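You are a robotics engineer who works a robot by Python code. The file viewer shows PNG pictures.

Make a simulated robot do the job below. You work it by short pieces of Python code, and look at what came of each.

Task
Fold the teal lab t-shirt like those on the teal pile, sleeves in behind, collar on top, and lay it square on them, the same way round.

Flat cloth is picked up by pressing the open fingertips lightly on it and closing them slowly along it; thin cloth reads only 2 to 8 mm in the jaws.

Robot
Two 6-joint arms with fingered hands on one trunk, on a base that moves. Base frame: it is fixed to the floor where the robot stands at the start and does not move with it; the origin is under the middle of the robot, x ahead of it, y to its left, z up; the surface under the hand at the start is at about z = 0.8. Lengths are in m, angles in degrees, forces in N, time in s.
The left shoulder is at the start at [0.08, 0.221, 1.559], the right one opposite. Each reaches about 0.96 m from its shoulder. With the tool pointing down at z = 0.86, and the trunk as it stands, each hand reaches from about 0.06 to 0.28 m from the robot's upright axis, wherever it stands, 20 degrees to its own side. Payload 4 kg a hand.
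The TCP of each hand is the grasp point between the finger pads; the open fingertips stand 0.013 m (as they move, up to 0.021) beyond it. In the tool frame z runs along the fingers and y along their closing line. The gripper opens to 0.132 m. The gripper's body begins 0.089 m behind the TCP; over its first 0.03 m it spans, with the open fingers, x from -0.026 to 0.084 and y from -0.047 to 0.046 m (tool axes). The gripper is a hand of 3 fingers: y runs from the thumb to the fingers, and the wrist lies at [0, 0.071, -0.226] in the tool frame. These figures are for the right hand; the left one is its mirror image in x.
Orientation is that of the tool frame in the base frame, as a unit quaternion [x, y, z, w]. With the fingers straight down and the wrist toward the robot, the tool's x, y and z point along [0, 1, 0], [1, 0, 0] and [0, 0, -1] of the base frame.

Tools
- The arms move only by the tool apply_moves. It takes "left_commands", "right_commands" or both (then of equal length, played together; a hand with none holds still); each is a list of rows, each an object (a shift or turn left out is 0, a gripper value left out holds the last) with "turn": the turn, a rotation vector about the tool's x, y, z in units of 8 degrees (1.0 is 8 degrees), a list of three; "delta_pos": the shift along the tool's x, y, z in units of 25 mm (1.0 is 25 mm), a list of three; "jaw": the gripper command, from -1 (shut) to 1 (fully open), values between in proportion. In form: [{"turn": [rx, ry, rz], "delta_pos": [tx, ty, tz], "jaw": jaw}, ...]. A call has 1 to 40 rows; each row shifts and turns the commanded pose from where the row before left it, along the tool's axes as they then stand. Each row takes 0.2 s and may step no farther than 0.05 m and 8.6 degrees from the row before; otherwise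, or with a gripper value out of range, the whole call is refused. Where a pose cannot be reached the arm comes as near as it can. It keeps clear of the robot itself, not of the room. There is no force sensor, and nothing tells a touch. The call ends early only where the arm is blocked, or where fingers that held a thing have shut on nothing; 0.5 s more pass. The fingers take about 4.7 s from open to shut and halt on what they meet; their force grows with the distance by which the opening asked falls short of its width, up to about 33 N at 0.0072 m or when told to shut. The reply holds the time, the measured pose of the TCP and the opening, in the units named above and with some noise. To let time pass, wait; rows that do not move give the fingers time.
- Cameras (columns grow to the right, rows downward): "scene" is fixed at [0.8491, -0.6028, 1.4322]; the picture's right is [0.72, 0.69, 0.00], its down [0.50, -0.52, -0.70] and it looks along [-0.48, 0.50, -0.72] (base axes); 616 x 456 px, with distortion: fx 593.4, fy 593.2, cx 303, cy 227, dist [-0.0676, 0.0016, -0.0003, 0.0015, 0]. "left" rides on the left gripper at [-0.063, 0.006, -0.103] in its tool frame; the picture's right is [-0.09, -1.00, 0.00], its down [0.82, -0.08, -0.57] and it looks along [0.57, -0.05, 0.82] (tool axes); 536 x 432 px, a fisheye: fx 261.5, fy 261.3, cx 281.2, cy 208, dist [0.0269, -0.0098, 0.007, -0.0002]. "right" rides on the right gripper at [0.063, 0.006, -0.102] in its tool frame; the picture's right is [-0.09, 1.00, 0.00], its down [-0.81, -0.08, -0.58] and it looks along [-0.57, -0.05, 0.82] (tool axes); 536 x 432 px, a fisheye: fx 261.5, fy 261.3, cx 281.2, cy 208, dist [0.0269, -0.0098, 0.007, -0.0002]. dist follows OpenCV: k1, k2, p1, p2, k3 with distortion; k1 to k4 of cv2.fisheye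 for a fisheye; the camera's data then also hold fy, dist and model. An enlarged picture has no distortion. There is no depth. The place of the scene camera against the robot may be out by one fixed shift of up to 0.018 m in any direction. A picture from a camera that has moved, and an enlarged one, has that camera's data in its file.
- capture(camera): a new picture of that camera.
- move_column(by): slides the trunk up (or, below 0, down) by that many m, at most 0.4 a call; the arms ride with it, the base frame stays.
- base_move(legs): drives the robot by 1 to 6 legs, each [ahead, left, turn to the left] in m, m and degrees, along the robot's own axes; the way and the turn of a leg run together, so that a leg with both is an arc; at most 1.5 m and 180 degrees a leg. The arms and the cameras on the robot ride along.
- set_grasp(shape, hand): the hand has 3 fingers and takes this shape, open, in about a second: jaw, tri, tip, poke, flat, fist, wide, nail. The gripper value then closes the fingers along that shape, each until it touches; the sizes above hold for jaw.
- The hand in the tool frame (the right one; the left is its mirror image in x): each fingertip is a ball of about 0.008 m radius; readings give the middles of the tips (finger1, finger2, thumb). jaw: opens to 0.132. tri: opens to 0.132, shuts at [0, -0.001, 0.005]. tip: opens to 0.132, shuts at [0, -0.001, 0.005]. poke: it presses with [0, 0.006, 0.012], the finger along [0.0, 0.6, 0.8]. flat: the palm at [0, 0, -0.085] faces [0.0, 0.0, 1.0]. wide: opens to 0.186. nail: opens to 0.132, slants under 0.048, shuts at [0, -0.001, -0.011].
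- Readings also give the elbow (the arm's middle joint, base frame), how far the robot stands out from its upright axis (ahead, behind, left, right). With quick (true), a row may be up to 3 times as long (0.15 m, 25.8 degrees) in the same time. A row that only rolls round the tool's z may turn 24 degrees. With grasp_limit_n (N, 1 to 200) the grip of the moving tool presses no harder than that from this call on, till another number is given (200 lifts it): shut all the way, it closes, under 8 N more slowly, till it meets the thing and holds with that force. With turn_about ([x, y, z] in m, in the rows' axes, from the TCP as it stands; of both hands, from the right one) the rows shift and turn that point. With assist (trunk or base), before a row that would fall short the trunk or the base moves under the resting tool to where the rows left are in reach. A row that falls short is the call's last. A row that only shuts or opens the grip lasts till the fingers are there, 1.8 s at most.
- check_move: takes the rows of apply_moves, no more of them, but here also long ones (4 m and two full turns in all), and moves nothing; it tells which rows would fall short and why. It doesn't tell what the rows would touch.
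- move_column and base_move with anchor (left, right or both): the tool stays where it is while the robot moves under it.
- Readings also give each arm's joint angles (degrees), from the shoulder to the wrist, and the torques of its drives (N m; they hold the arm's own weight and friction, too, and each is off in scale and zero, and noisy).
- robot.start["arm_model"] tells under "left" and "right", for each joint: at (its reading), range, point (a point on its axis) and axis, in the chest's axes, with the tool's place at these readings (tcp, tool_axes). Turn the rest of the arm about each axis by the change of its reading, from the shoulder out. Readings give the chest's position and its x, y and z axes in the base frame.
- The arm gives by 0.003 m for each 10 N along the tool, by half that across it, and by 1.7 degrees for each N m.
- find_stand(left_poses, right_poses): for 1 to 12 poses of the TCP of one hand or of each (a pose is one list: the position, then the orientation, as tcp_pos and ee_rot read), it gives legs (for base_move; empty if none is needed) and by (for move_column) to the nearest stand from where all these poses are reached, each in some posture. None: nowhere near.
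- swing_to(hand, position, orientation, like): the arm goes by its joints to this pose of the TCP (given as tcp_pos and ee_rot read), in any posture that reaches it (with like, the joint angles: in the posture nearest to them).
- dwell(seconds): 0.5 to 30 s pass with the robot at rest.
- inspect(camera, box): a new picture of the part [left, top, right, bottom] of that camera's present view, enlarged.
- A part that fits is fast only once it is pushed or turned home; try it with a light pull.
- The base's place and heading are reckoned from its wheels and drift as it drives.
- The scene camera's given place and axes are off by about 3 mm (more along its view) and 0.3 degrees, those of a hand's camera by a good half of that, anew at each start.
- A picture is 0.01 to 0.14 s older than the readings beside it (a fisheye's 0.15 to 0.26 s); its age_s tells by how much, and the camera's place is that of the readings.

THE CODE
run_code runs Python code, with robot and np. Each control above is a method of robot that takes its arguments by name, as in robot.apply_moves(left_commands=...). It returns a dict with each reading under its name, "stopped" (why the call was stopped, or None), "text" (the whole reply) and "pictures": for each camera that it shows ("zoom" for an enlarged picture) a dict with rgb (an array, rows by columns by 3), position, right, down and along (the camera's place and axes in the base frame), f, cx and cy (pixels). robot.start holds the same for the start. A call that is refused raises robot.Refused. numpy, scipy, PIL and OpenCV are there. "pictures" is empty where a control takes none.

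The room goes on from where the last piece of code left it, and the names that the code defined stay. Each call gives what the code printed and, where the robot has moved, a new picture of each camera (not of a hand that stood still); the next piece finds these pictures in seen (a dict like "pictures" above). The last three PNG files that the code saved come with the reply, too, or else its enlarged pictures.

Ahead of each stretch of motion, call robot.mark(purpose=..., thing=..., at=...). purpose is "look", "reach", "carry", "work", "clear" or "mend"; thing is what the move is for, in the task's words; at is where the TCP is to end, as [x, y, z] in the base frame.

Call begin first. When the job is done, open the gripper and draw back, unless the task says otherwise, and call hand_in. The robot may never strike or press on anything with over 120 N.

Request:
begin()

```text
The code runs in /workdir/runs/start0.
time_s: 0.0
left_tcp_pos: [0.5473, -0.1068, 0.9982]
left_ee_rot: [0.707, 0.707, 0.0, -0.001]
left_grip_width: 0.1317
left_shape: jaw
left_fingertips: [[-0.0113, 0.0736, 0.005], [0.0126, 0.0744, 0.0053], [-0.0001, -0.0752, 0.0042]]
left_joint angles: [-31.5, 46.2, 0.0, 33.1, 21.3, -113.3, 33.9]
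left_joint torques: [-0.85, 16.07, -0.79, 5.06, 0.21, -0.47, 0.06]
left_elbow: [0.333, 0.066, 1.327]
right_tcp_pos: [0.5999, -0.2223, 0.9424]
right_ee_rot: [0.708, 0.706, 0.0, -0.001]
right_grip_width: 0.1317
right_shape: jaw
right_fingertips: [[0.012, 0.0741, 0.0045], [-0.0122, 0.0742, 0.0049], [-0.0006, -0.0755, 0.0035]]
right_joint angles: [0.1, 38.8, 0.0, 37.2, 0.0, -115.9, 0.0]
right_joint torques: [0.88, 29.51, 0.71, 5.7, -0.1, -0.59, -0.35]
right_elbow: [0.344, -0.221, 1.29]
trunk travel left (down, up): [-0.811, 0.029]
robot x, y, heading: [-0.0023, -0.0026, 0.1]
stands out: [0.73, 0.29, 0.32, 0.29]
chest position: [0.0054, -0.0015, 1.5586]
chest axes: [[1.0, 0.0, -0.0035], [0.0, 1.0, 0.001], [0.0035, -0.001, 1.0]]
at 0 s; pictures: scene, right, left
```

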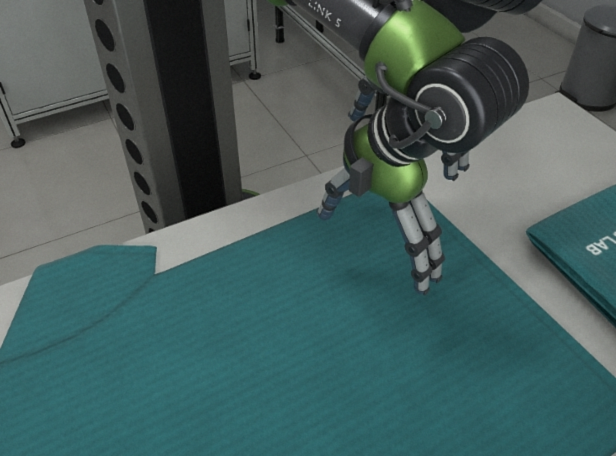

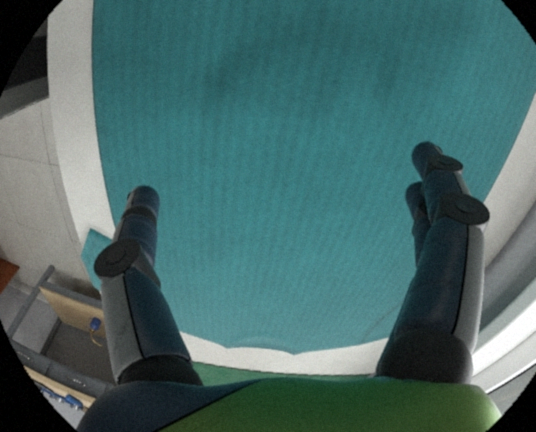

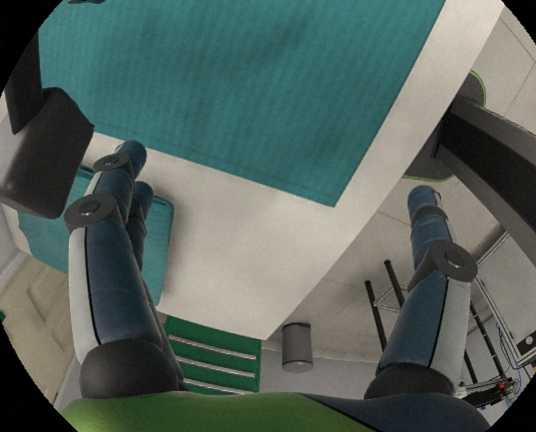

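```python
import json
s=robot.start
for k,v in s.items():
    if k=='pictures':
        for c,p in v.items():
            print(c,{kk:(vv if kk!='rgb' else vv.shape) for kk,vv in p.items()})
    else: print(k,v)
print(dir(robot))
from PIL import Image
for c in ['scene','left','right']:
    im=Image.fromarray(s['pictures'][c]['rgb']); im.resize((im.width*2,im.height*2),Image.LANCZOS).save(f'{c}0.png')
```

```text
stopped None
text time_s: 0.0
left_tcp_pos: [0.5473, -0.1068, 0.9982]
left_ee_rot: [0.707, 0.707, 0.0, -0.001]
left_grip_width: 0.1317
left_shape: jaw
left_fingertips: [[-0.0113, 0.0736, 0.005], [0.0126, 0.0744, 0.0053], [-0.0001, -0.0752, 0.0042]]
left_joint angles: [-31.5, 46.2, 0.0, 33.1, 21.3, -113.3, 33.9]
left_joint torques: [-0.85, 16.07, -0.79, 5.06, 0.21, -0.47, 0.06]
left_elbow: [0.333, 0.066, 1.327]
right_tcp_pos: [0.5999, -0.2223, 0.9424]
right_ee_rot: [0.708, 0.706, 0.0, -0.001]
right_grip_width: 0.1317
right_shape: jaw
right_fingertips: [[0.012, 0.0741, 0.0045], [-0.0122, 0.0742, 0.0049], [-0.0006, -0.0755, 0.0035]]
right_joint angles: [0.1, 38.8, 0.0, 37.2, 0.0, -115.9, 0.0]
right_joint torques: [0.88, 29.51, 0.71, 5.7, -0.1, -0.59, -0.35]
right_elbow: [0.344, -0.221, 1.29]
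trunk travel left (down, up): [-0.811, 0.029]
robot x, y, heading: [-0.0023, -0.0026, 0.1]
stands out: [0.73, 0.29, 0.32, 0.29]
chest position: [0.0054, -0.0015, 1.5586]
chest axes: [[1.0, 0.0, -0.0035], [0.0, 1.0, 0.001], [0.0035, -0.001, 1.0]]
time_s 0.0
left_tcp_pos [0.5473, -0.1068, 0.9982]
left_ee_rot [0.707, 0.707, 0.0, -0.001]
left_grip_width 0.1317
left_shape jaw
left_fingertips [[-0.0113, 0.0736, 0.005], [0.0126, 0.0744, 0.0053], [-0.0001, -0.0752, 0.0042]]
left_joint angles [-31.5, 46.2, 0.0, 33.1, 21.3, -113.3, 33.9]
left_joint torques [-0.85, 16.07, -0.79, 5.06, 0.21, -0.47, 0.06]
left_elbow [0.333, 0.066, 1.327]
right_tcp_pos [0.5999, -0.2223, 0.9424]
right_ee_rot [0.708, 0.706, 0.0, -0.001]
right_grip_width 0.1317
right_shape jaw
right_fingertips [[0.012, 0.0741, 0.0045], [-0.0122, 0.0742, 0.0049], [-0.0006, -0.0755, 0.0035]]
right_joint angles [0.1, 38.8, 0.0, 37.2, 0.0, -115.9, 0.0]
right_joint torques [0.88, 29.51, 0.71, 5.7, -0.1, -0.59, -0.35]
right_elbow [0.344, -0.221, 1.29]
trunk travel left (down, up) [-0.811, 0.029]
robot x, y, heading [-0.0023, -0.0026, 0.1]
stands out [0.73, 0.29, 0.32, 0.29]
chest position [0.0054, -0.0015, 1.5586]
chest axes [[1.0, 0.0, -0.0035], [0.0, 1.0, 0.001], [0.0035, -0.001, 1.0]]
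scene {'position': array([ 0.8491, -0.6028,  1.4322]), 'right': array([0.7227, 0.6911, 0.    ]), 'down': array([ 0.496 , -0.5186, -0.6964]), 'along': array([-0.4813,  0.5033, -0.7176]), 'f': 593.4, 'cx': 303.0, 'cy': 227.0, 'fy': 593.2, 'dist': array([-0.0676,  0.0016, -0.0003,  0.0015,  0.    ]), 'model': 'radial', 'age_s': 0.076, 'rgb': (456, 616, 3)}
right {'position': array([ 0.6066, -0.1593,  1.0451]), 'right': array([ 0.9955, -0.0943, -0.0027]), 'down': array([-0.0756, -0.8154,  0.5738]), 'along': array([-0.0563, -0.5711, -0.819 ]), 'f': 261.5, 'cx': 281.2, 'cy': 208.0, 'fy': 261.3, 'dist': array([ 0.0269, -0.0098,  0.007 , -0.0002]), 'model': 'fisheye', 'age_s': 0.234, 'rgb': (432, 536, 3)}
left {'position': array([ 0.5538, -0.1699,  1.1004]), 'right': array([-0.9958, -0.092 ,  0.0015]), 'down': array([-0.0744,  0.8136,  0.5766]), 'along': array([-0.0543,  0.5741, -0.817 ]), 'f': 261.5, 'cx': 281.2, 'cy': 208.0, 'fy': 261.3, 'dist': array([ 0.0269, -0.0098,  0.007 , -0.0002]), 'model': 'fisheye', 'age_s': 0.215, 'rgb': (432, 536, 3)}
arm_model {'left': {'at': [-31.46, 46.21, 0.0, 33.13, 21.33, -113.31, 33.91], 'range': [[-107.0, 107.0], [-66.0, 124.0], [0.0, 0.0], [2.0, 147.0], [-164.0, 164.0], [-115.0, 115.0], [-172.0, 172.0]], 'point': [[0.0742, 0.2224, 0.1038], [0.0746, 0.2223, 0.0002], [0.1441, 0.1799, -0.0774], [0.3287, 0.0671, -0.2309], [0.4146, 0.0146, -0.2881], [0.6097, -0.1048, -0.3303], [0.5651, -0.1048, -0.3842]], 'axis': [[-0.0035, 0.001, 1.0], [-0.522, -0.853, -0.001], [0.0, 0.0, 0.0], [-0.522, -0.853, -0.001], [-0.8389, 0.5131, 0.1816], [-0.4301, -0.8293, 0.3568], [0.6383, 0.0001, 0.7698]], 'slides': [False, False, False, False, False, False, False], 'tcp': [0.5403, -0.1049, -0.5563], 'tool_axes': [[0.0008, 1.0, -0.0008], [1.0, -0.0008, 0.0058], [0.0058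, -0.0008, -1.0]]}, 'right': {'at': [0.07, 38.77, 0.0, 37.22, 0.02, -115.91, 0.02], 'range': [[-107.0, 107.0], [-66.0, 124.0], [0.0, 0.0], [2.0, 147.0], [-164.0, 164.0], [-115.0, 115.0], [-172.0, 172.0]], 'point': [[0.0742, -0.2193, 0.1042], [0.0746, -0.2193, 0.0006], [0.1454, -0.2195, -0.0869], [0.3399, -0.2199, -0.2671], [0.4372, -0.2201, -0.33], [0.663, -0.2204, -0.3856], [0.6183, -0.2204, -0.4394]], 'axis': [[0.0035, -0.001, -1.0], [-0.0012, -1.0, 0.0009], [0.0, 0.0, 0.0], [-0.0012, -1.0, 0.0009], [0.9711, -0.0014, -0.2387], [-0.0013, -1.0, 0.0006], [-0.6391, 0.0004, -0.7691]], 'slides': [False, False, False, False, False, False, False], 'tcp': [0.5934, -0.2205, -0.6115], 'tool_axes': [[0.0016, 1.0, -0.0008], [1.0, -0.0016, 0.0048], [0.0048, -0.0008, -1.0]]}}
['Refused', '__class__', '__delattr__', '__dict__', '__dir__', '__doc__', '__eq__', '__firstlineno__', '__format__', '__ge__', '__getattr__', '__getattribute__', '__getstate__', '__gt__', '__hash__', '__init__', '__init_subclass__', '__le__', '__lt__', '__module__', '__ne__', '__new__', '__reduce__', '__reduce_ex__', '__repr__', '__setattr__', '__sizeof__', '__static_attributes__', '__str__', '__subclasshook__', '__weakref__', '_answer', '_n', 'start']
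at 0 s; pictures: scene0.png, left0.png, right0.png
```

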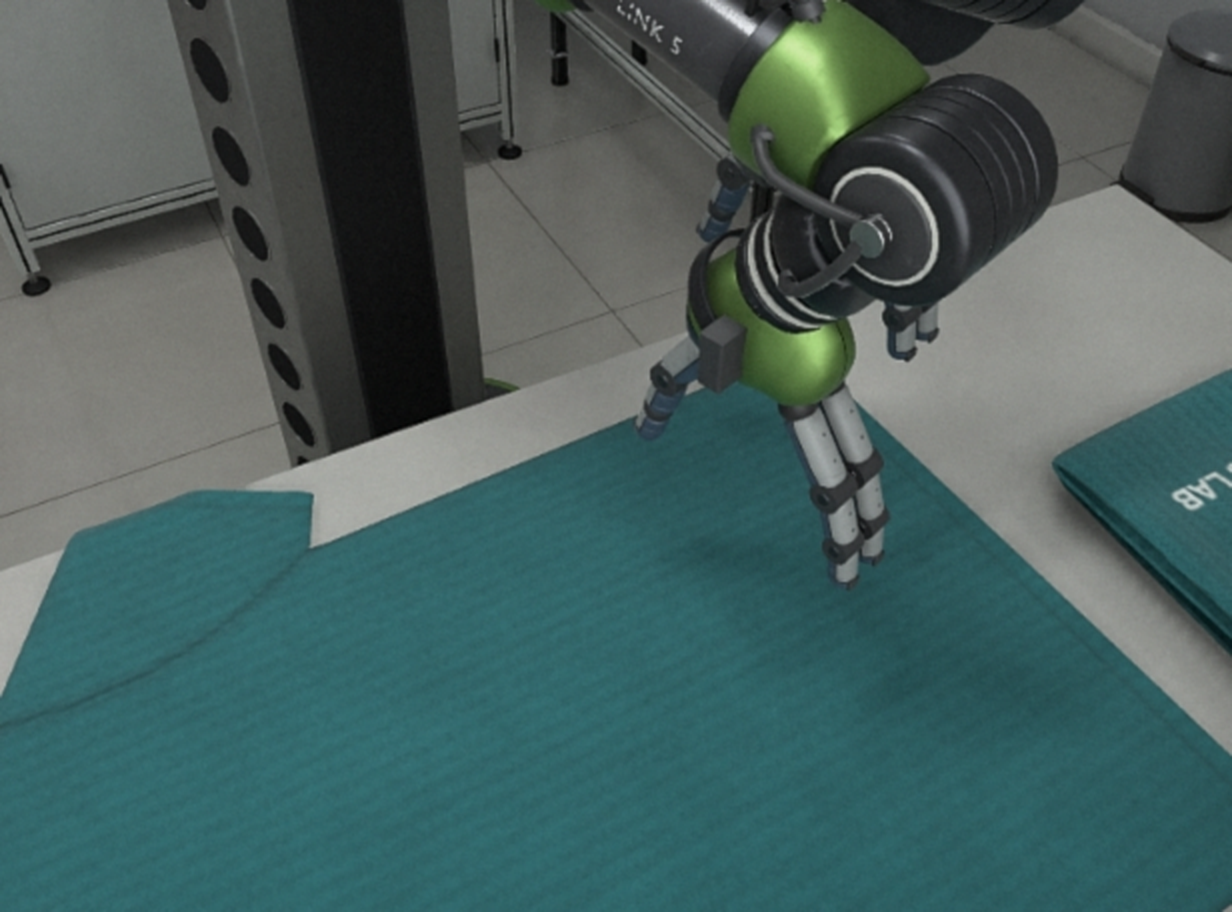

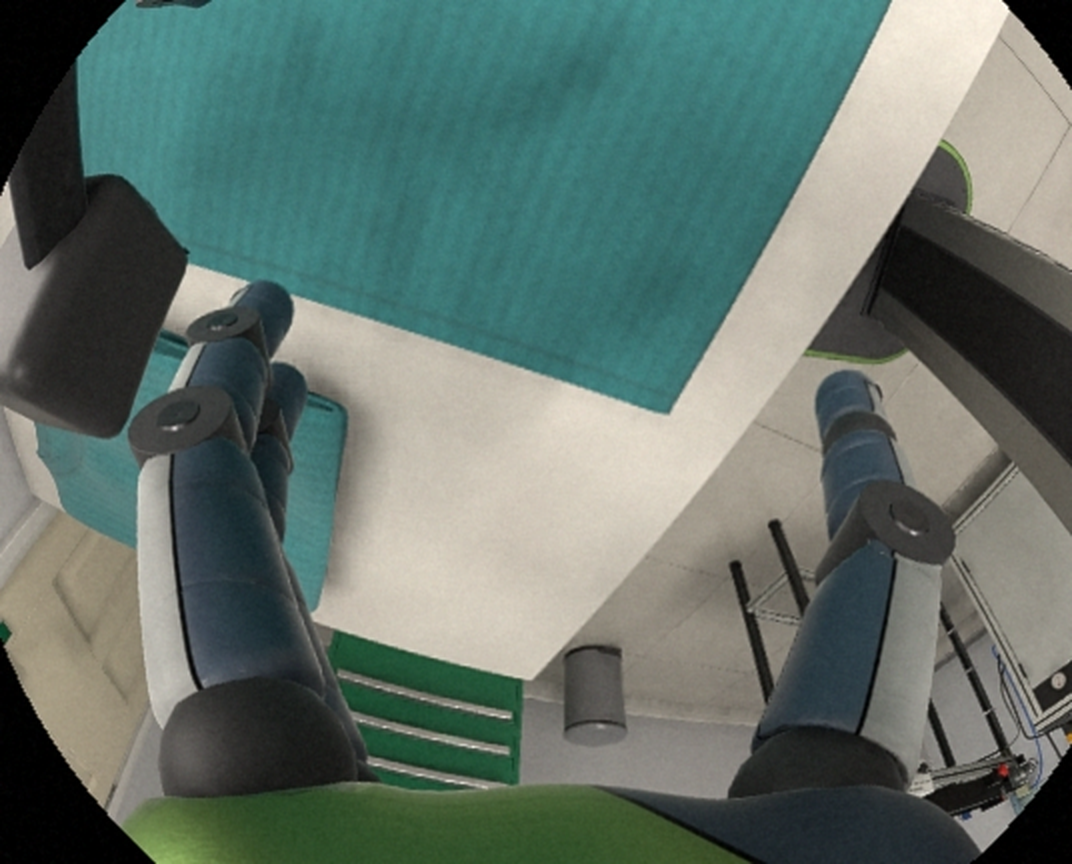

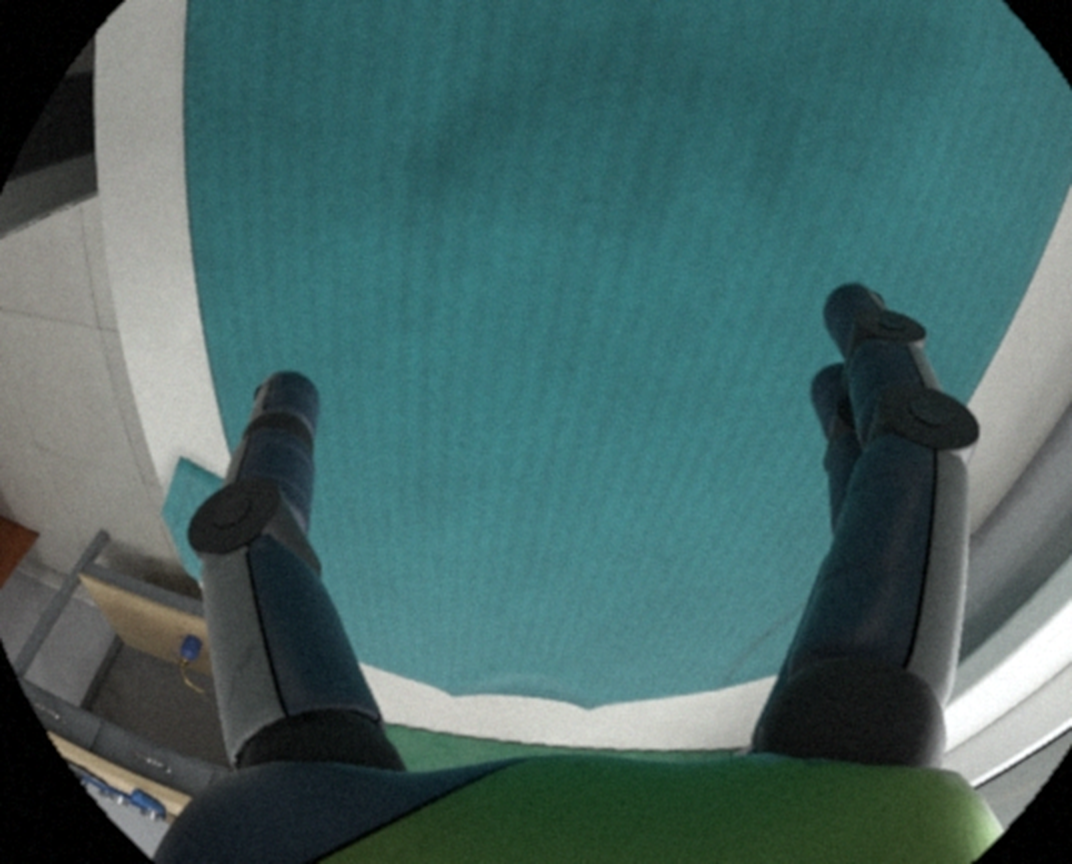

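```python
import cv2
from scipy.spatial.transform import Rotation as Rot
def proj(p,P):
    P=np.asarray(P,float); sh=P.shape[:-1]; P=P.reshape(-1,3)
    d=P-np.asarray(p['position'])
    X=d@np.asarray(p['right']);Y=d@np.asarray(p['down']);Z=d@np.asarray(p['along'])
    m=p.get('model'); fy=p.get('fy',p['f'])
    if m=='fisheye':
        r=np.hypot(X,Y); th=np.arctan2(r,Z); k=p['dist']
        td=th*(1+k[0]*th**2+k[1]*th**4+k[2]*th**6+k[3]*th**8)
        u=p['cx']+p['f']*td*X/np.maximum(r,1e-9); v=p['cy']+fy*td*Y/np.maximum(r,1e-9)
        bad=th>1.45
    else:
        bad=Z<1e-3; Z=np.maximum(Z,1e-3)
        x=X/Z;y=Y/Z
        if p.get('dist') is not None and m=='radial':
            k1,k2,p1,p2,k3=p['dist']; r2=x*x+y*y; c=1+k1*r2+k2*r2**2+k3*r2**3
            bad|=r2>1.5
            x,y=x*c+2*p1*x*y+p2*(r2+2*x*x),y*c+p1*(r2+2*y*y)+2*p2*x*y
        u=p['cx']+p['f']*x; v=p['cy']+fy*y
    u=np.where(bad,-1e4,u);v=np.where(bad,-1e4,v)
    return np.stack([u,v],-1).reshape(sh+(2,))
def ray(p,uv):
    uv=np.asarray(uv,float).reshape(-1,1,2); fy=p.get('fy',p['f'])
    K=np.array([[p['f'],0,p['cx']],[0,fy,p['cy']],[0,0,1]]); m=p.get('model')
    if m=='fisheye':
        x=(uv[:,0,0]-p['cx'])/p['f']; y=(uv[:,0,1]-p['cy'])/fy; td=np.hypot(x,y); th=td.copy(); k=p['dist']
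        for _ in range(20): th=td/(1+k[0]*th**2+k[1]*th**4+k[2]*th**6+k[3]*th**8)
        v=np.stack([np.sin(th)*x/np.maximum(td,1e-9),np.sin(th)*y/np.maximum(td,1e-9),np.cos(th)],-1)
    else:
        n=cv2.undistortPoints(uv,K,np.asarray(p['dist']) if m=='radial' else None)[:,0]
        v=np.c_[n,np.ones(len(n))]
    D=v@np.array([p['right'],p['down'],p['along']])
    return D/np.linalg.norm(D,axis=1,keepdims=True)
def onz(p,uv,z=0.8):
    D=ray(p,uv); o=np.asarray(p['position']); t=(z-o[2])/D[:,2]
    return o+D*t[:,None]
def ortho(p,z=0.8,xr=(0.1,1.3),yr=(-1.0,0.7),res=0.0015,grid=0.1):
    # up = +x, left=+y
    xs=np.arange(xr[1],xr[0],-res); ys=np.arange(yr[1],yr[0],-res)
    Xg,Yg=np.meshgrid(xs,ys,indexing='ij')
    uv=proj(p,np.stack([Xg,Yg,np.full_like(Xg,z)],-1)).astype(np.float32)
    im=cv2.remap(np.ascontiguousarray(p['rgb']),uv[...,0],uv[...,1],cv2.INTER_CUBIC)
    if grid:
        ov=im.copy()
        for x in np.arange(np.ceil(xr[0]/grid)*grid,xr[1],grid):
            r=int(round((xr[1]-x)/res)); cv2.line(ov,(0,r),(im.shape[1],r),(255,255,0),1)
        for y in np.arange(np.ceil(yr[0]/grid)*grid,yr[1],grid):
            c=int(round((yr[1]-y)/res)); cv2.line(ov,(c,0),(c,im.shape[0]),(255,255,0),1)
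        im=cv2.addWeighted(im,0.75,ov,0.25,0)
        for x in np.arange(np.ceil(xr[0]/grid)*grid,xr[1],grid):
            r=int(round((xr[1]-x)/res)); cv2.putText(im,f'{x:.2f}',(2,r-2),0,0.4,(255,60,60),1)
        for y in np.arange(np.ceil(yr[0]/grid)*grid,yr[1],grid):
            c=int(round((yr[1]-y)/res)); cv2.putText(im,f'{y:.2f}',(c+2,12),0,0.4,(255,60,60),1)
    return im
def save(im,n): Image.fromarray(im).save(n)
P0=s['pictures']
for c in P0: save(ortho(P0[c]),f'o_{c}.png')
```

```text
at 0 s; pictures: o_scene.png, o_right.png, o_left.png
```

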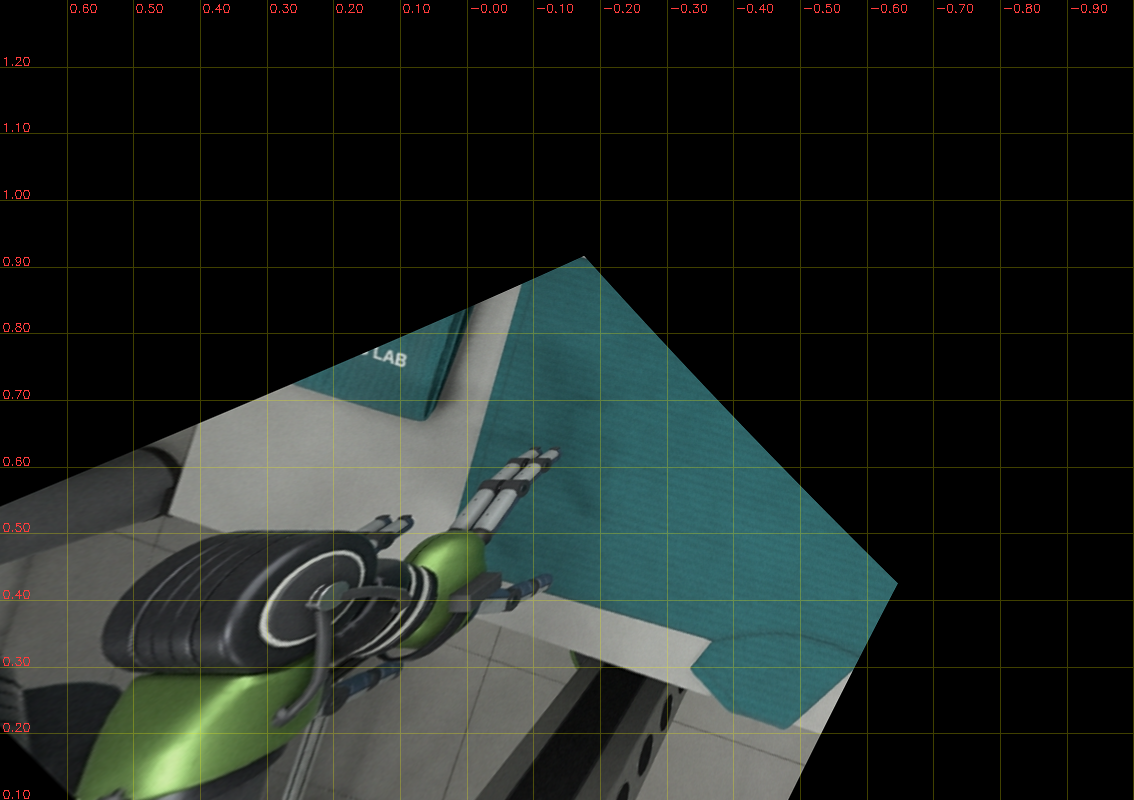

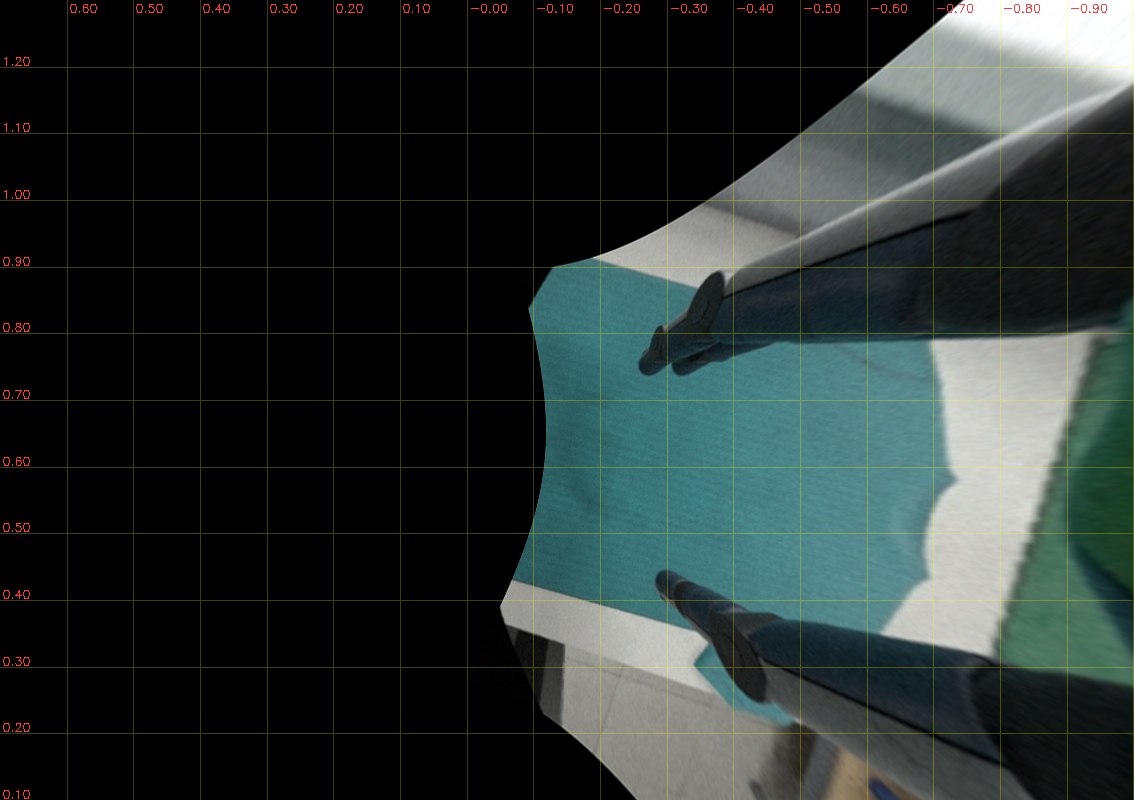

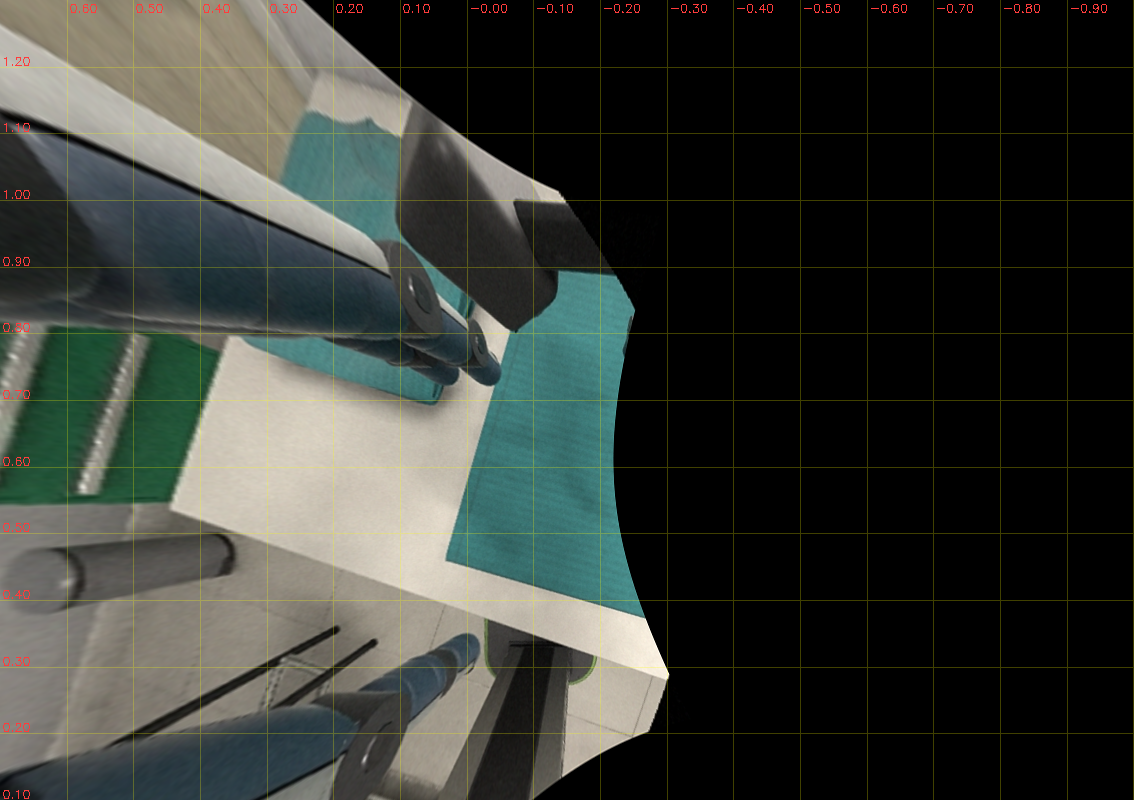

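```python
z1=robot.inspect(camera='scene',box=[496,170,616,340])['pictures']['zoom']
z2=robot.inspect(camera='left',box=[0,140,200,330])['pictures']['zoom']
z3=robot.inspect(camera='right',box=[160,290,400,390])['pictures']['zoom']
print({k:v for k,v in z2.items() if k!='rgb'},z2['rgb'].shape)
```

```text
{'position': array([ 0.5538, -0.1699,  1.1004]), 'right': array([-0.9958, -0.092 ,  0.0015]), 'down': array([-0.0744,  0.8136,  0.5766]), 'along': array([-0.0543,  0.5741, -0.817 ]), 'f': 207.8, 'cx': 445.3, 'cy': 90.3, 'age_s': 0.215} (536, 536, 3)
at 0 s; pictures: 002_zoom.png, 003_zoom.png, 004_zoom.png
```

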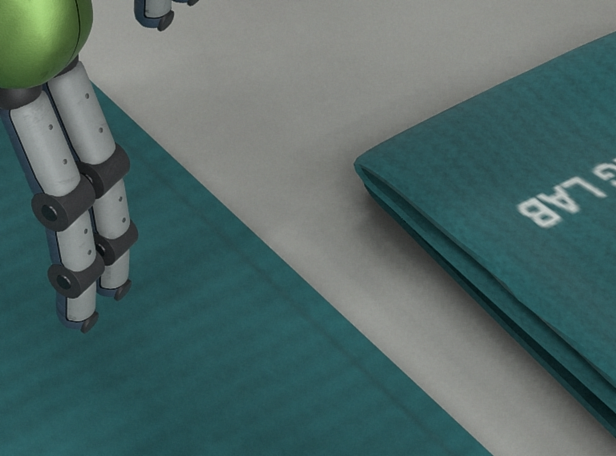

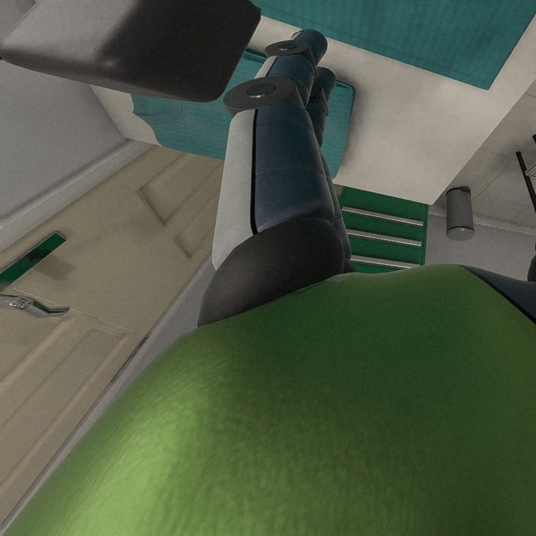

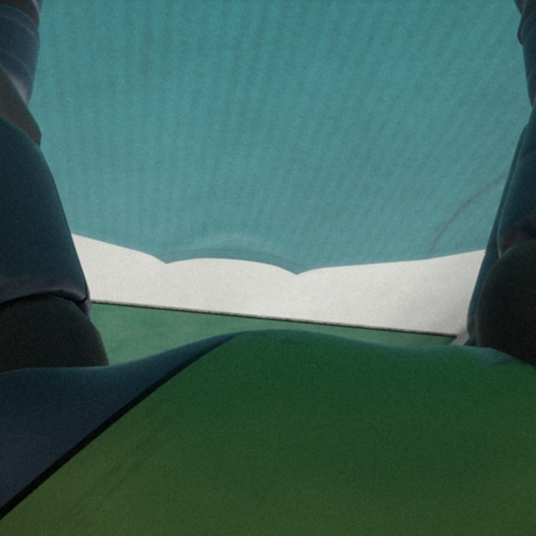

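```python
from scipy.optimize import least_squares
AM=s['arm_model']
def rotm(a,th):
    a=np.asarray(a,float); n=np.linalg.norm(a)
    if n<1e-9: return np.eye(3)
    a=a/n; K=np.array([[0,-a[2],a[1]],[a[2],0,-a[0]],[-a[1],a[0],0]])
    return np.eye(3)+np.sin(th)*K+(1-np.cos(th))*K@K
def fk(h,q,pts=False):
    m=AM[h]; R=np.eye(3); t=np.zeros(3); P=[]
    for i in range(7):
        p=np.array(m['point'][i]); P.append(R@p+t)
        Ri=rotm(m['axis'][i],np.radians(q[i]-m['at'][i]))
        t=t+R@(p-Ri@p); R=R@Ri
    pos=R@np.array(m['tcp'])+t; Rt=R@np.array(m['tool_axes']).T
    return (pos,Rt,np.array(P)) if pts else (pos,Rt)
for h in ['left','right']:
    p,R,P=fk(h,np.zeros(7),True); print(h,p.round(3),R.round(2),P.round(3),sep='\n')
def tri(obs):
    A=np.zeros((3,3));b=np.zeros(3)
    for p,uv in obs:
        d=ray(p,uv)[0]; M=np.eye(3)-np.outer(d,d); A+=M; b+=M@np.asarray(p['position'])
    X=np.linalg.solve(A,b)
    return X,[np.linalg.norm(np.cross(X-np.asarray(p['position']),ray(p,uv)[0])) for p,uv in obs]
print('pile corner',tri([(z1,(355,163)),(P0['left'],(174,204.5))]))
print('table corner',tri([(P0['scene'],(558,92)),(P0['left'],(269,340))]))
print('sleeve corner',tri([(P0['scene'],(156.5,246.5)),(P0['right'],(90,228.5))]))
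```

```text
left
[ 0.169  0.221 -0.935]
[[ 0.    0.76  0.65]
 [ 1.    0.   -0.  ]
 [-0.    0.65 -0.76]]
[[ 0.074  0.222  0.104]
 [ 0.075  0.222  0.   ]
 [ 0.075  0.222 -0.112]
 [ 0.114  0.222 -0.375]
 [ 0.076  0.222 -0.484]
 [ 0.077  0.222 -0.717]
 [ 0.077  0.222 -0.787]]
right
[ 0.169 -0.22  -0.934]
[[-0.    0.76  0.65]
 [ 1.    0.   -0.  ]
 [-0.    0.65 -0.76]]
[[ 0.074 -0.219  0.104]
 [ 0.075 -0.219  0.001]
 [ 0.075 -0.219 -0.112]
 [ 0.114 -0.22  -0.374]
 [ 0.076 -0.22  -0.484]
 [ 0.077 -0.22  -0.716]
 [ 0.077 -0.22  -0.786]]
pile corner (array([0.67872715, 0.02987295, 0.82964391]), [np.float64(0.0019355538326071176), np.float64(0.0019355538326069992)])
table corner (array([0.5266167 , 0.45812758, 0.79360288]), [np.float64(0.00044039101938752435), np.float64(0.00044039101938747474)])
sleeve corner (array([ 0.30669386, -0.33766999,  0.80538928]), [np.float64(0.002229211985379873), np.float64(0.00222921198537986)])
at 0 s; pictures: none, as the robot has not moved
```

```python
S0=P0['scene'];L0=P0['left'];R0=P0['right']
e=np.r_[onz(S0,[(0,285),(124,242),(240,201),(345,167),(558,92)],0.797),onz(L0,[(269,340),(335,268),(402,178),(452,103),(500,10)],0.797)]
print(e.round(3))
c=np.polyfit(e[:,1],e[:,0],1); print('edge',c,np.degrees(np.arctan(c[0])))
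# column edges: planes through cameras (vertical lines)
def vline(p,uvs):
    D=ray(p,uvs); return np.degrees(np.arctan2(D[:,1],D[:,0])).round(1)
for n,uv in dict(l=[(87,0),(146,232)],m1=[(118,0),(165,226)],m2=[(143,0),(186,220)],m3=[(203,0),(227,206)],r=[(228,0),(241,200)]).items(): print('scene',n,vline(S0,uv))
for n,uv in dict(a=[(458,97),(535,137)],b=[(450,115),(535,165)],c=[(442,140),(535,222)],d=[(436,160),(535,255)]).items(): print('left',n,vline(L0,uv))
zb=robot.inspect(camera='left',box=[380,40,536,200])
for z in (0.1,0.2,0.3): print(z,onz(L0,[(403,177),(440,181),(452,177),(485,105),(483,85),(470,71)],z)[:,:2].round(2).tolist())
```

```text
[[ 0.196 -0.529  0.797]
 [ 0.255 -0.361  0.797]
 [ 0.313 -0.184  0.797]
 [ 0.378 -0.009  0.797]
 [ 0.529  0.452  0.797]
 [ 0.527  0.452  0.797]
 [ 0.428  0.163  0.797]
 [ 0.369 -0.024  0.797]
 [ 0.328 -0.143  0.797]
 [ 0.284 -0.29   0.797]]
edge [0.33495024 0.37648512] 18.518286168445
scene l [154.6 154.8]
scene m1 [151.8 152.2]
scene m2 [149.4 149.4]
scene m3 [143.7 143.8]
scene r [141.2 141.9]
left a [175.9 175.7]
left b [169.2 170.3]
left c [160.6 160.8]
left d [154.3 156.2]
0.1 [[-0.06, 0.31], [-0.28, 0.3], [-0.34, 0.27], [-0.38, -0.12], [-0.33, -0.21], [-0.24, -0.24]]
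0.2 [[0.0, 0.26], [-0.19, 0.25], [-0.25, 0.22], [-0.29, -0.13], [-0.25, -0.2], [-0.16, -0.24]]
0.3 [[0.06, 0.21], [-0.11, 0.21], [-0.16, 0.18], [-0.19, -0.13], [-0.16, -0.2], [-0.08, -0.23]]
at 0 s; pictures: 005_zoom.png
```

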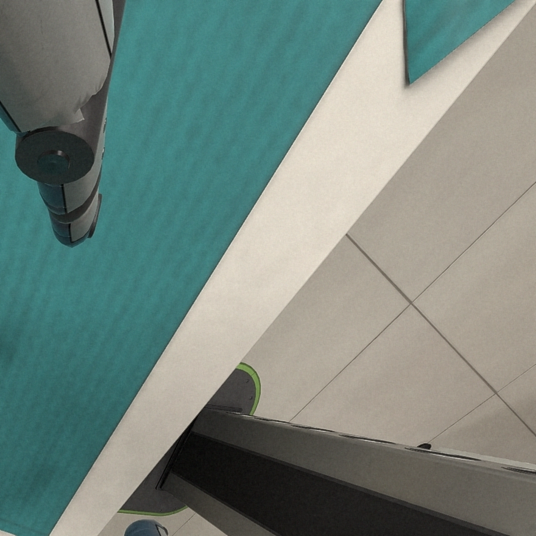

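```python
def Rtool(psi,tx=0,ty=0):
    # psi: heading of tool y (deg) ; tool z down ; then tilt about tool x (tx), tool y (ty)
    a=np.radians(psi); y=np.array([np.cos(a),np.sin(a),0]); z=np.array([0,0,-1.]); x=np.cross(y,z)
    return np.c_[x,y,z]@rotm([1,0,0],np.radians(tx))@rotm([0,1,0],np.radians(ty))
LO=np.array([r[0] for r in AM['left']['range']]);HI=np.array([r[1] for r in AM['left']['range']]); IDX=[0,1,3,4,5,6]
def jac(h,q):
    m=AM[h]; R=np.eye(3); t=np.zeros(3); P=[];A=[]
    for i in range(7):
        p=np.array(m['point'][i]); P.append(R@p+t); A.append(R@np.array(m['axis'][i]))
        Ri=rotm(m['axis'][i],np.radians(q[i]-m['at'][i])); t=t+R@(p-Ri@p); R=R@Ri
    pos=R@np.array(m['tcp'])+t; Rt=R@np.array(m['tool_axes']).T
    J=np.array([np.r_[np.cross(A[i],pos-P[i]),A[i]] for i in IDX]).T
    return pos,Rt,J,np.array(P)
def ik(h,pos,R,q0,n=60):
    q=np.array(q0,float)
    for it in range(n):
        p,Rt,J,_=jac(h,q); e=np.r_[pos-p,Rot.from_matrix(R@Rt.T).as_rotvec()]
        if np.linalg.norm(e[:3])<3e-4 and np.linalg.norm(e[3:])<2e-3: return q,True
        dq=np.degrees(np.linalg.solve(J.T@J+1e-4*np.eye(6),J.T@e)); mx=np.abs(dq).max()
        if mx>20: dq*=20/mx
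        q[IDX]+=dq; q=np.clip(q,LO,HI)
    return q,False
for cz in (1.558,1.40,1.25,1.15):
  for psi in (0,45,90,135,-45,-90,-135):
    out=[]
    for z in (0.81,0.95):
        ok=[]
        for x in np.arange(0.15,0.95,0.05):
            q,o=ik('right',np.array([x,-0.22,z-cz]),Rtool(psi),[0,30,0,60,-0.3*psi,-80,-psi*0.9]) 
            if not o: q,o=ik('right',np.array([x,-0.22,z-cz]),Rtool(psi),[0,30,0,60,0.3*psi,-80,psi*0.9])
            if o and q[5]<0: ok.append(x)
        out.append((round(float(min(ok)),2),round(float(max(ok)),2)) if ok else None)
    print(cz,psi,out)
```

```text
1.558 0 [(0.15, 0.5), (0.6, 0.6)]
1.558 45 [(0.15, 0.5), (0.6, 0.6)]
1.558 90 [(0.15, 0.55), (0.15, 0.65)]
1.558 135 [(0.15, 0.6), (0.15, 0.7)]
1.558 -45 [(0.15, 0.5), (0.6, 0.6)]
1.558 -90 [(0.15, 0.55), (0.15, 0.65)]
1.558 -135 [(0.15, 0.6), (0.15, 0.7)]
1.4 0 [None, None]
1.4 45 [(0.6, 0.6), None]
1.4 90 [(0.15, 0.65), (0.6, 0.75)]
1.4 135 [(0.15, 0.7), (0.3, 0.8)]
1.4 -45 [(0.6, 0.6), None]
1.4 -90 [(0.15, 0.65), (0.6, 0.75)]
1.4 -135 [(0.15, 0.7), (0.3, 0.8)]
1.25 0 [None, None]
1.25 45 [None, None]
1.25 90 [(0.6, 0.75), (0.75, 0.75)]
1.25 135 [(0.3, 0.8), (0.55, 0.8)]
1.25 -45 [None, None]
1.25 -90 [(0.6, 0.75), (0.75, 0.75)]
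1.25 -135 [(0.3, 0.8), (0.55, 0.8)]
1.15 0 [None, None]
1.15 45 [None, None]
1.15 90 [(0.7, 0.75), None]
1.15 135 [(0.4, 0.8), (0.65, 0.8)]
1.15 -45 [None, None]
1.15 -90 [(0.7, 0.75), None]
1.15 -135 [(0.4, 0.8), (0.65, 0.8)]
at 0 s; pictures: none, as the robot has not moved
```

```python
from scipy.interpolate import CubicSpline, PchipInterpolator
TH=-18.5
def T(u,v,z=None):
    a=np.radians(TH); x=u*np.cos(a)-v*np.sin(a); y=u*np.sin(a)+v*np.cos(a)
    return np.array([x,y]) if z is None else np.array([x,y,z])
def UV(P):
    P=np.asarray(P,float); a=np.radians(TH); Q=P.copy()
    Q[...,0]=P[...,0]*np.cos(a)+P[...,1]*np.sin(a); Q[...,1]=-P[...,0]*np.sin(a)+P[...,1]*np.cos(a); return Q
def Rw(w):
    # w=[u,v,z,psi(table frame),lean_u,lean_v,opening]
    l=T(w[4],w[5]); n=np.linalg.norm(l)
    Rl=rotm(np.cross([0,0,-1.],[l[0],l[1],0]),np.radians(n)) if n>1e-9 else np.eye(3)
    return Rl@Rtool(w[3]+TH)
def Pw(w): return T(w[0],w[1],w[2])
def jawv(o): return float(np.clip(o/0.132*2-1,-1,1))
last=s
W={h:np.r_[UV(np.array(s[h+'_tcp_pos'])),-TH,0,0,0.132] for h in ('left','right')}
def sample(h,wps,n,ts=None,ease=True):
    A=np.array([W[h]]+[np.asarray(w,float) for w in wps])
    if ts is None:
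        d=np.maximum(np.linalg.norm(np.diff(A[:,:3],axis=0),axis=1)/0.05,np.linalg.norm(np.diff(A[:,3:6],axis=0),axis=1)/8.6)+1e-3
        ts=np.r_[0,np.cumsum(d)]/d.sum()
    else: ts=np.r_[0,ts]
    t=np.arange(1,n+1)/n
    if ease:
        a=min(0.25,2.5/n); vm=1/(1-a)
        t=np.where(t<a,vm*t*t/(2*a),np.where(t>1-a,1-vm*(1-t)**2/(2*a),vm*(t-a/2)))
    return PchipInterpolator(ts,A)(np.clip(t,0,1))
def rows_of(h,path,w0=None):
    w0=W[h] if w0 is None else w0
    p,R=Pw(w0),Rw(w0); rows=[]
    for w in path:
        p2,R2=Pw(w),Rw(w)
        rows.append(dict(delta_pos=(R.T@(p2-p)/0.025).round(5).tolist(),turn=(np.degrees(Rot.from_matrix(R.T@R2).as_rotvec())/8).round(5).tolist(),jaw=jawv(w[6])))
        p,R=p2,R2
    return rows
def steps(rows): return round(max(np.linalg.norm(r['delta_pos'])*0.025 for r in rows),4),round(max(np.linalg.norm(r['turn'])*8 for r in rows),2)
def simq(h,path,q0=None,chest=None,hd=None):
    q=np.array(last[h+'_joint angles'] if q0 is None else q0,float)
    if chest is None: c=np.array(last['chest position']); C=np.array(last['chest axes']).T
    else: c=np.array(chest); C=rotm([0,0,1],np.radians(hd))
    Q=[];OK=[]
    for w in path:
        q,o=ik(h,C.T@(Pw(w)-c),C.T@Rw(w),q); Q.append(q.copy());OK.append(o)
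    return np.array(Q),np.array(OK)
def report(h,path,**k):
    Q,OK=simq(h,path,**k)
    print(h,'bad rows',np.where(~OK)[0].tolist(),'min',Q.min(0)[IDX].round(0),'max',Q.max(0)[IDX].round(0),'maxstep',np.abs(np.diff(Q,axis=0)).max().round(1) if len(Q)>1 else 0)
    return Q
def state(r):
    for h in ('left','right'):
        p=np.array(r[h+'_tcp_pos']); e=np.degrees((Rot.from_quat(r[h+'_ee_rot'])*Rot.from_matrix(Rw(W[h])).inv()).magnitude())
        print(h,'uvz',UV(p).round(4),'err',(UV(p)-W[h][:3]).round(4),'rot',round(e,1),'grip',r[h+'_grip_width'],'q',r[h+'_joint angles'])
    print('t',r['time_s'],'stopped',r['stopped'],'chest',r['chest position'],'base',r['robot x, y, heading'])
def go(L=None,R=None,**kw):
    global last
    a={}
    if L is not None: a['left_commands']=rows_of('left',L)
    if R is not None: a['right_commands']=rows_of('right',R)
    r=robot.apply_moves(**a,**kw); last=r
    if L is not None: W['left']=np.array(L[-1],float)
    if R is not None: W['right']=np.array(R[-1],float)
    state(r); return r
def chk(L=None,R=None):
    a={}
    if L is not None: a['left_commands']=rows_of('left',L); print('L',steps(a['left_commands'])); report('left',L)
    if R is not None: a['right_commands']=rows_of('right',R); print('R',steps(a['right_commands'])); report('right',R)
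    print(robot.check_move(**a)['text'])
print(W)
n=24
Lp=sample('left',[[0.57,0.20,1.03,55,15,0,0.132],[0.64,0.34,1.10,110,10,0,0.132],[0.69,0.42,1.14,165,5,0,0.132]],n)
Rp=sample('right',[[0.56,-0.16,0.95,-25,14,-5,0.132],[0.40,-0.30,0.96,-85,8,-5,0.132],[0.25,-0.36,0.96,-150,0,0,0.132]],n)
chk(Lp,Rp)
```

```text
{'left': array([ 0.55290567,  0.07237987,  0.9982    , 18.5       ,  0.        ,
        0.        ,  0.132     ]), 'right': array([ 0.63943619, -0.02046129,  0.9424    , 18.5       ,  0.        ,
        0.        ,  0.132     ])}
L (np.float64(0.0239), np.float64(7.22))
left bad rows [] min [ -31.   27.   34.   22. -115.   34.] max [  1.  46.  73.  43. -66. 143.] maxstep 10.7
R (np.float64(0.0304), np.float64(8.2))
right bad rows [0, 1, 2, 3, 4, 5, 6, 7, 8, 9, 10] min [   1.  -26.   38.    0. -115.    1.] max [  97.   38.  119.   39. -104.   78.] maxstep 12.1
right hand would fall short: row 1, 2, 3, 4, 5, 6, 7, 8, 9, 10, 11, 13 (row 1: joint 5 at its end (1 is at the shoulder); short by 0.004 m and 1.0 degrees; another posture of the arm reaches the last pose; with assist the robot looks for a place from which the rows are in reach)
left fingertips at the last pose, as now bent (base frame): [[0.731, 0.231, 1.13], [0.718, 0.211, 1.13], [0.848, 0.139, 1.144]]
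right fingertips at the last pose, as now bent (base frame): [[0.051, -0.445, 0.957], [0.046, -0.422, 0.957], [0.194, -0.404, 0.958]]
at 0 s; pictures: scene
```

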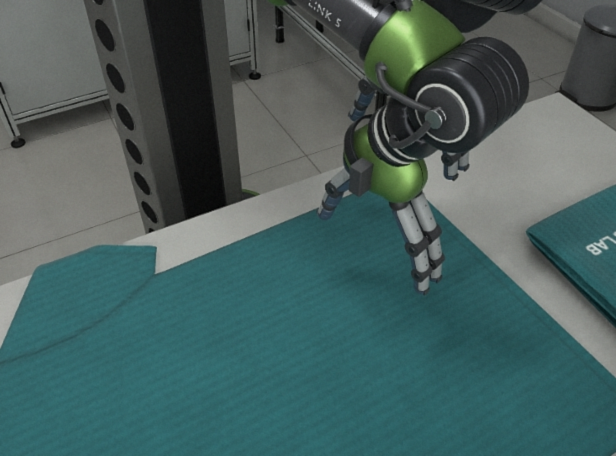

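```python
def basepose(r=None):
    r=r or last; x,y,h=r['robot x, y, heading']; return np.array([x,y]),h
def leg_to(u,v,hd):
    p,h=basepose(); d=T(u,v)-p; dth=hd+TH-h; a=np.radians(h+dth/2); k=np.sinc(np.radians(dth)/2/np.pi)
    return [float((d[0]*np.cos(a)+d[1]*np.sin(a))/k),float((-d[0]*np.sin(a)+d[1]*np.cos(a))/k),float(dth)]
def resync(r,hands=('left','right')):
    for h in hands:
        R=Rot.from_quat(r[h+'_ee_rot']).as_matrix(); w=W[h].copy(); w[:3]=UV(np.array(r[h+'_tcp_pos']))
        f=lambda x:Rot.from_matrix(Rw(np.r_[w[:3],x,0])@R.T).as_rotvec()
        w[3:6]=least_squares(f,w[3:6]+1e-3).x; W[h]=w
lg=leg_to(0.0,-0.12,0); print(lg)
robot.mark(purpose='reach',thing='teal lab t-shirt',at=T(0.60,-0.33,0.94).tolist())
last=robot.base_move(legs=[lg]); resync(last); state(last); print(W)
n=24
Lp=sample('left',[[0.56,0.02,1.03,45,15,0,0.132],[0.61,0.22,1.10,110,10,0,0.132],[0.68,0.42,1.14,170,5,0,0.132]],n)
Rp=sample('right',[[0.58,-0.36,0.945,-35,16,0,0.132],[0.45,-0.39,0.95,-95,8,0,0.132],[0.25,-0.38,0.96,-160,0,0,0.132]],n)
chk(Lp,Rp)
```

```text
[-0.017614982830500506, -0.1159970845629803, -18.6]
left uvz [ 0.5481 -0.223   0.998 ] err [0. 0. 0.] rot 0.0 grip 0.1317 q [-31.4, 46.4, 0.0, 32.8, 21.3, -113.2, 33.9]
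right uvz [ 0.6006 -0.3385  0.9425] err [0. 0. 0.] rot 0.0 grip 0.1317 q [0.0, 39.0, 0.0, 36.8, 0.1, -115.8, 0.0]
t 2.3 stopped None chest [-0.0304, -0.1118, 1.5586] base [-0.0335, -0.1105, -18.7]
{'left': array([ 0.54808654, -0.22301415,  0.998     , -0.2115997 , -0.1856716 ,
        0.13418566,  0.132     ]), 'right': array([ 0.60055342, -0.3385359 ,  0.9425    , -0.2115997 , -0.15992874,
       -0.02574299,  0.132     ])}
L (np.float64(0.0439), np.float64(8.27))
left bad rows [1, 2, 3, 4, 5, 6] min [ -31.   14.   36.   21. -115.   35.] max [ 33.  45.  95.  44. -73. 137.] maxstep 14.6
R (np.float64(0.0253), np.float64(7.89))
right bad rows [1, 2] min [   0.  -40.   36.    1. -115.    1.] max [ 33.  39. 126.  42. -64. 117.] maxstep 9.6
left hand would fall short: row 2, 3, 4, 5, 18, 19, 20, 21, 22, 23, 24 (row 2: joint 5 at its end (1 is at the shoulder); short by 0.024 m and 4.0 degrees; another posture of the arm reaches the last pose; with assist the robot looks for a place from which the rows are in reach)
right hand would fall short: row 2, 3, 22, 23, 24 (row 2: joint 5 at its end (1 is at the shoulder); short by 0.003 m and 4.0 degrees; no clear posture reaches the last pose from here; it does with the base 0.1 m ahead and 0.0 to the left; it does with the tool turned by [-15.0, 0.0, 0.0] degrees about the base axes; with assist the robot looks for a place from which the rows are in reach)
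left fingertips at the last pose, as now bent (base frame): [[0.717, 0.23, 1.129], [0.706, 0.209, 1.129], [0.842, 0.148, 1.143]]
right fingertips at the last pose, as now bent (base frame): [[0.041, -0.453, 0.956], [0.04, -0.429, 0.956], [0.189, -0.437, 0.957]]
at 2 s; pictures: scene, right, left
```

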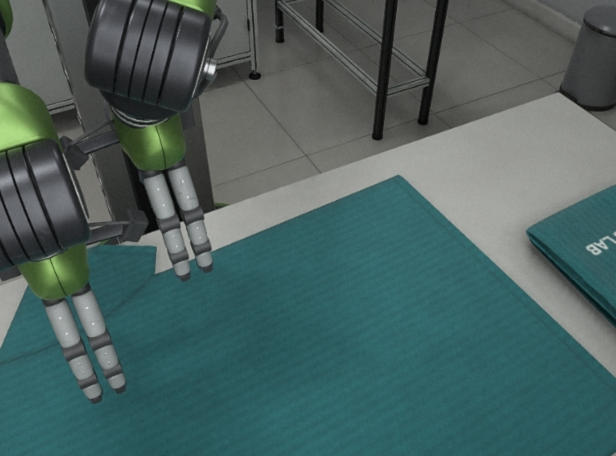

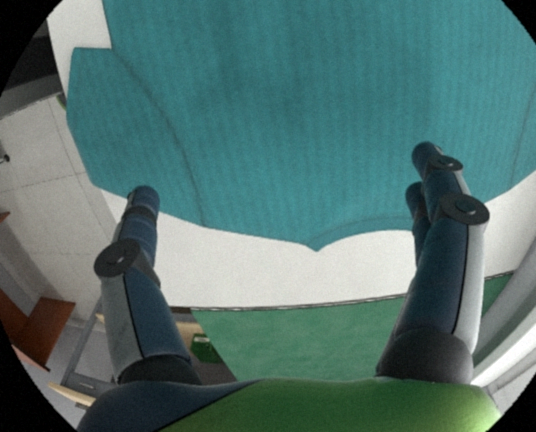

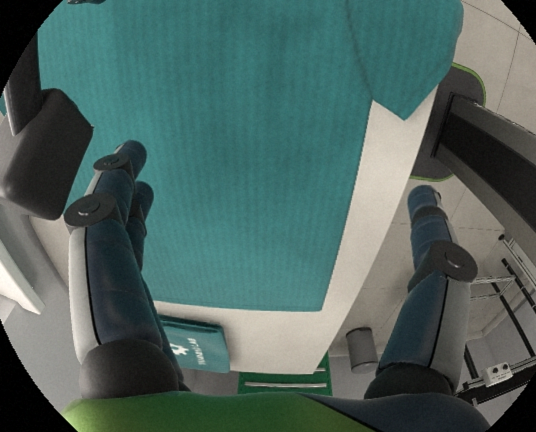

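```python
def orthoT(p,z=0.8,ur=(0.25,1.15),vr=(-0.75,0.7),res=0.00125,grid=0.1):
    us=np.arange(ur[1],ur[0],-res); vs=np.arange(vr[1],vr[0],-res)
    U,V=np.meshgrid(us,vs,indexing='ij'); xy=T(U,V)
    uv=proj(p,np.stack([xy[0],xy[1],np.full_like(U,z)],-1)).astype(np.float32)
    im=cv2.remap(np.ascontiguousarray(p['rgb']),uv[...,0],uv[...,1],cv2.INTER_CUBIC)
    if grid:
        ov=im.copy(); gu=np.arange(np.ceil(ur[0]/grid)*grid,ur[1],grid); gv=np.arange(np.ceil(vr[0]/grid)*grid,vr[1],grid)
        for x in gu:
            r=int(round((ur[1]-x)/res)); cv2.line(ov,(0,r),(im.shape[1],r),(255,255,0),1)
        for y in gv:
            c=int(round((vr[1]-y)/res)); cv2.line(ov,(c,0),(c,im.shape[0]),(255,255,0),1)
        im=cv2.addWeighted(im,0.8,ov,0.2,0)
        for x in gu: cv2.putText(im,f'{x:.2f}',(2,int(round((ur[1]-x)/res))-2),0,0.4,(255,60,60),1)
        for y in gv: cv2.putText(im,f'{y:.2f}',(int(round((vr[1]-y)/res))+2,12),0,0.4,(255,60,60),1)
    return im
def uvz(p,px,z=0.8): return UV(onz(p,px,z))[:,:2].round(4)
P1=dict(seen)
for c in P1: save(orthoT(P1[c],0.802),f'o_{c}.png')
```

```text
at 2 s; pictures: o_scene.png, o_right.png, o_left.png
```

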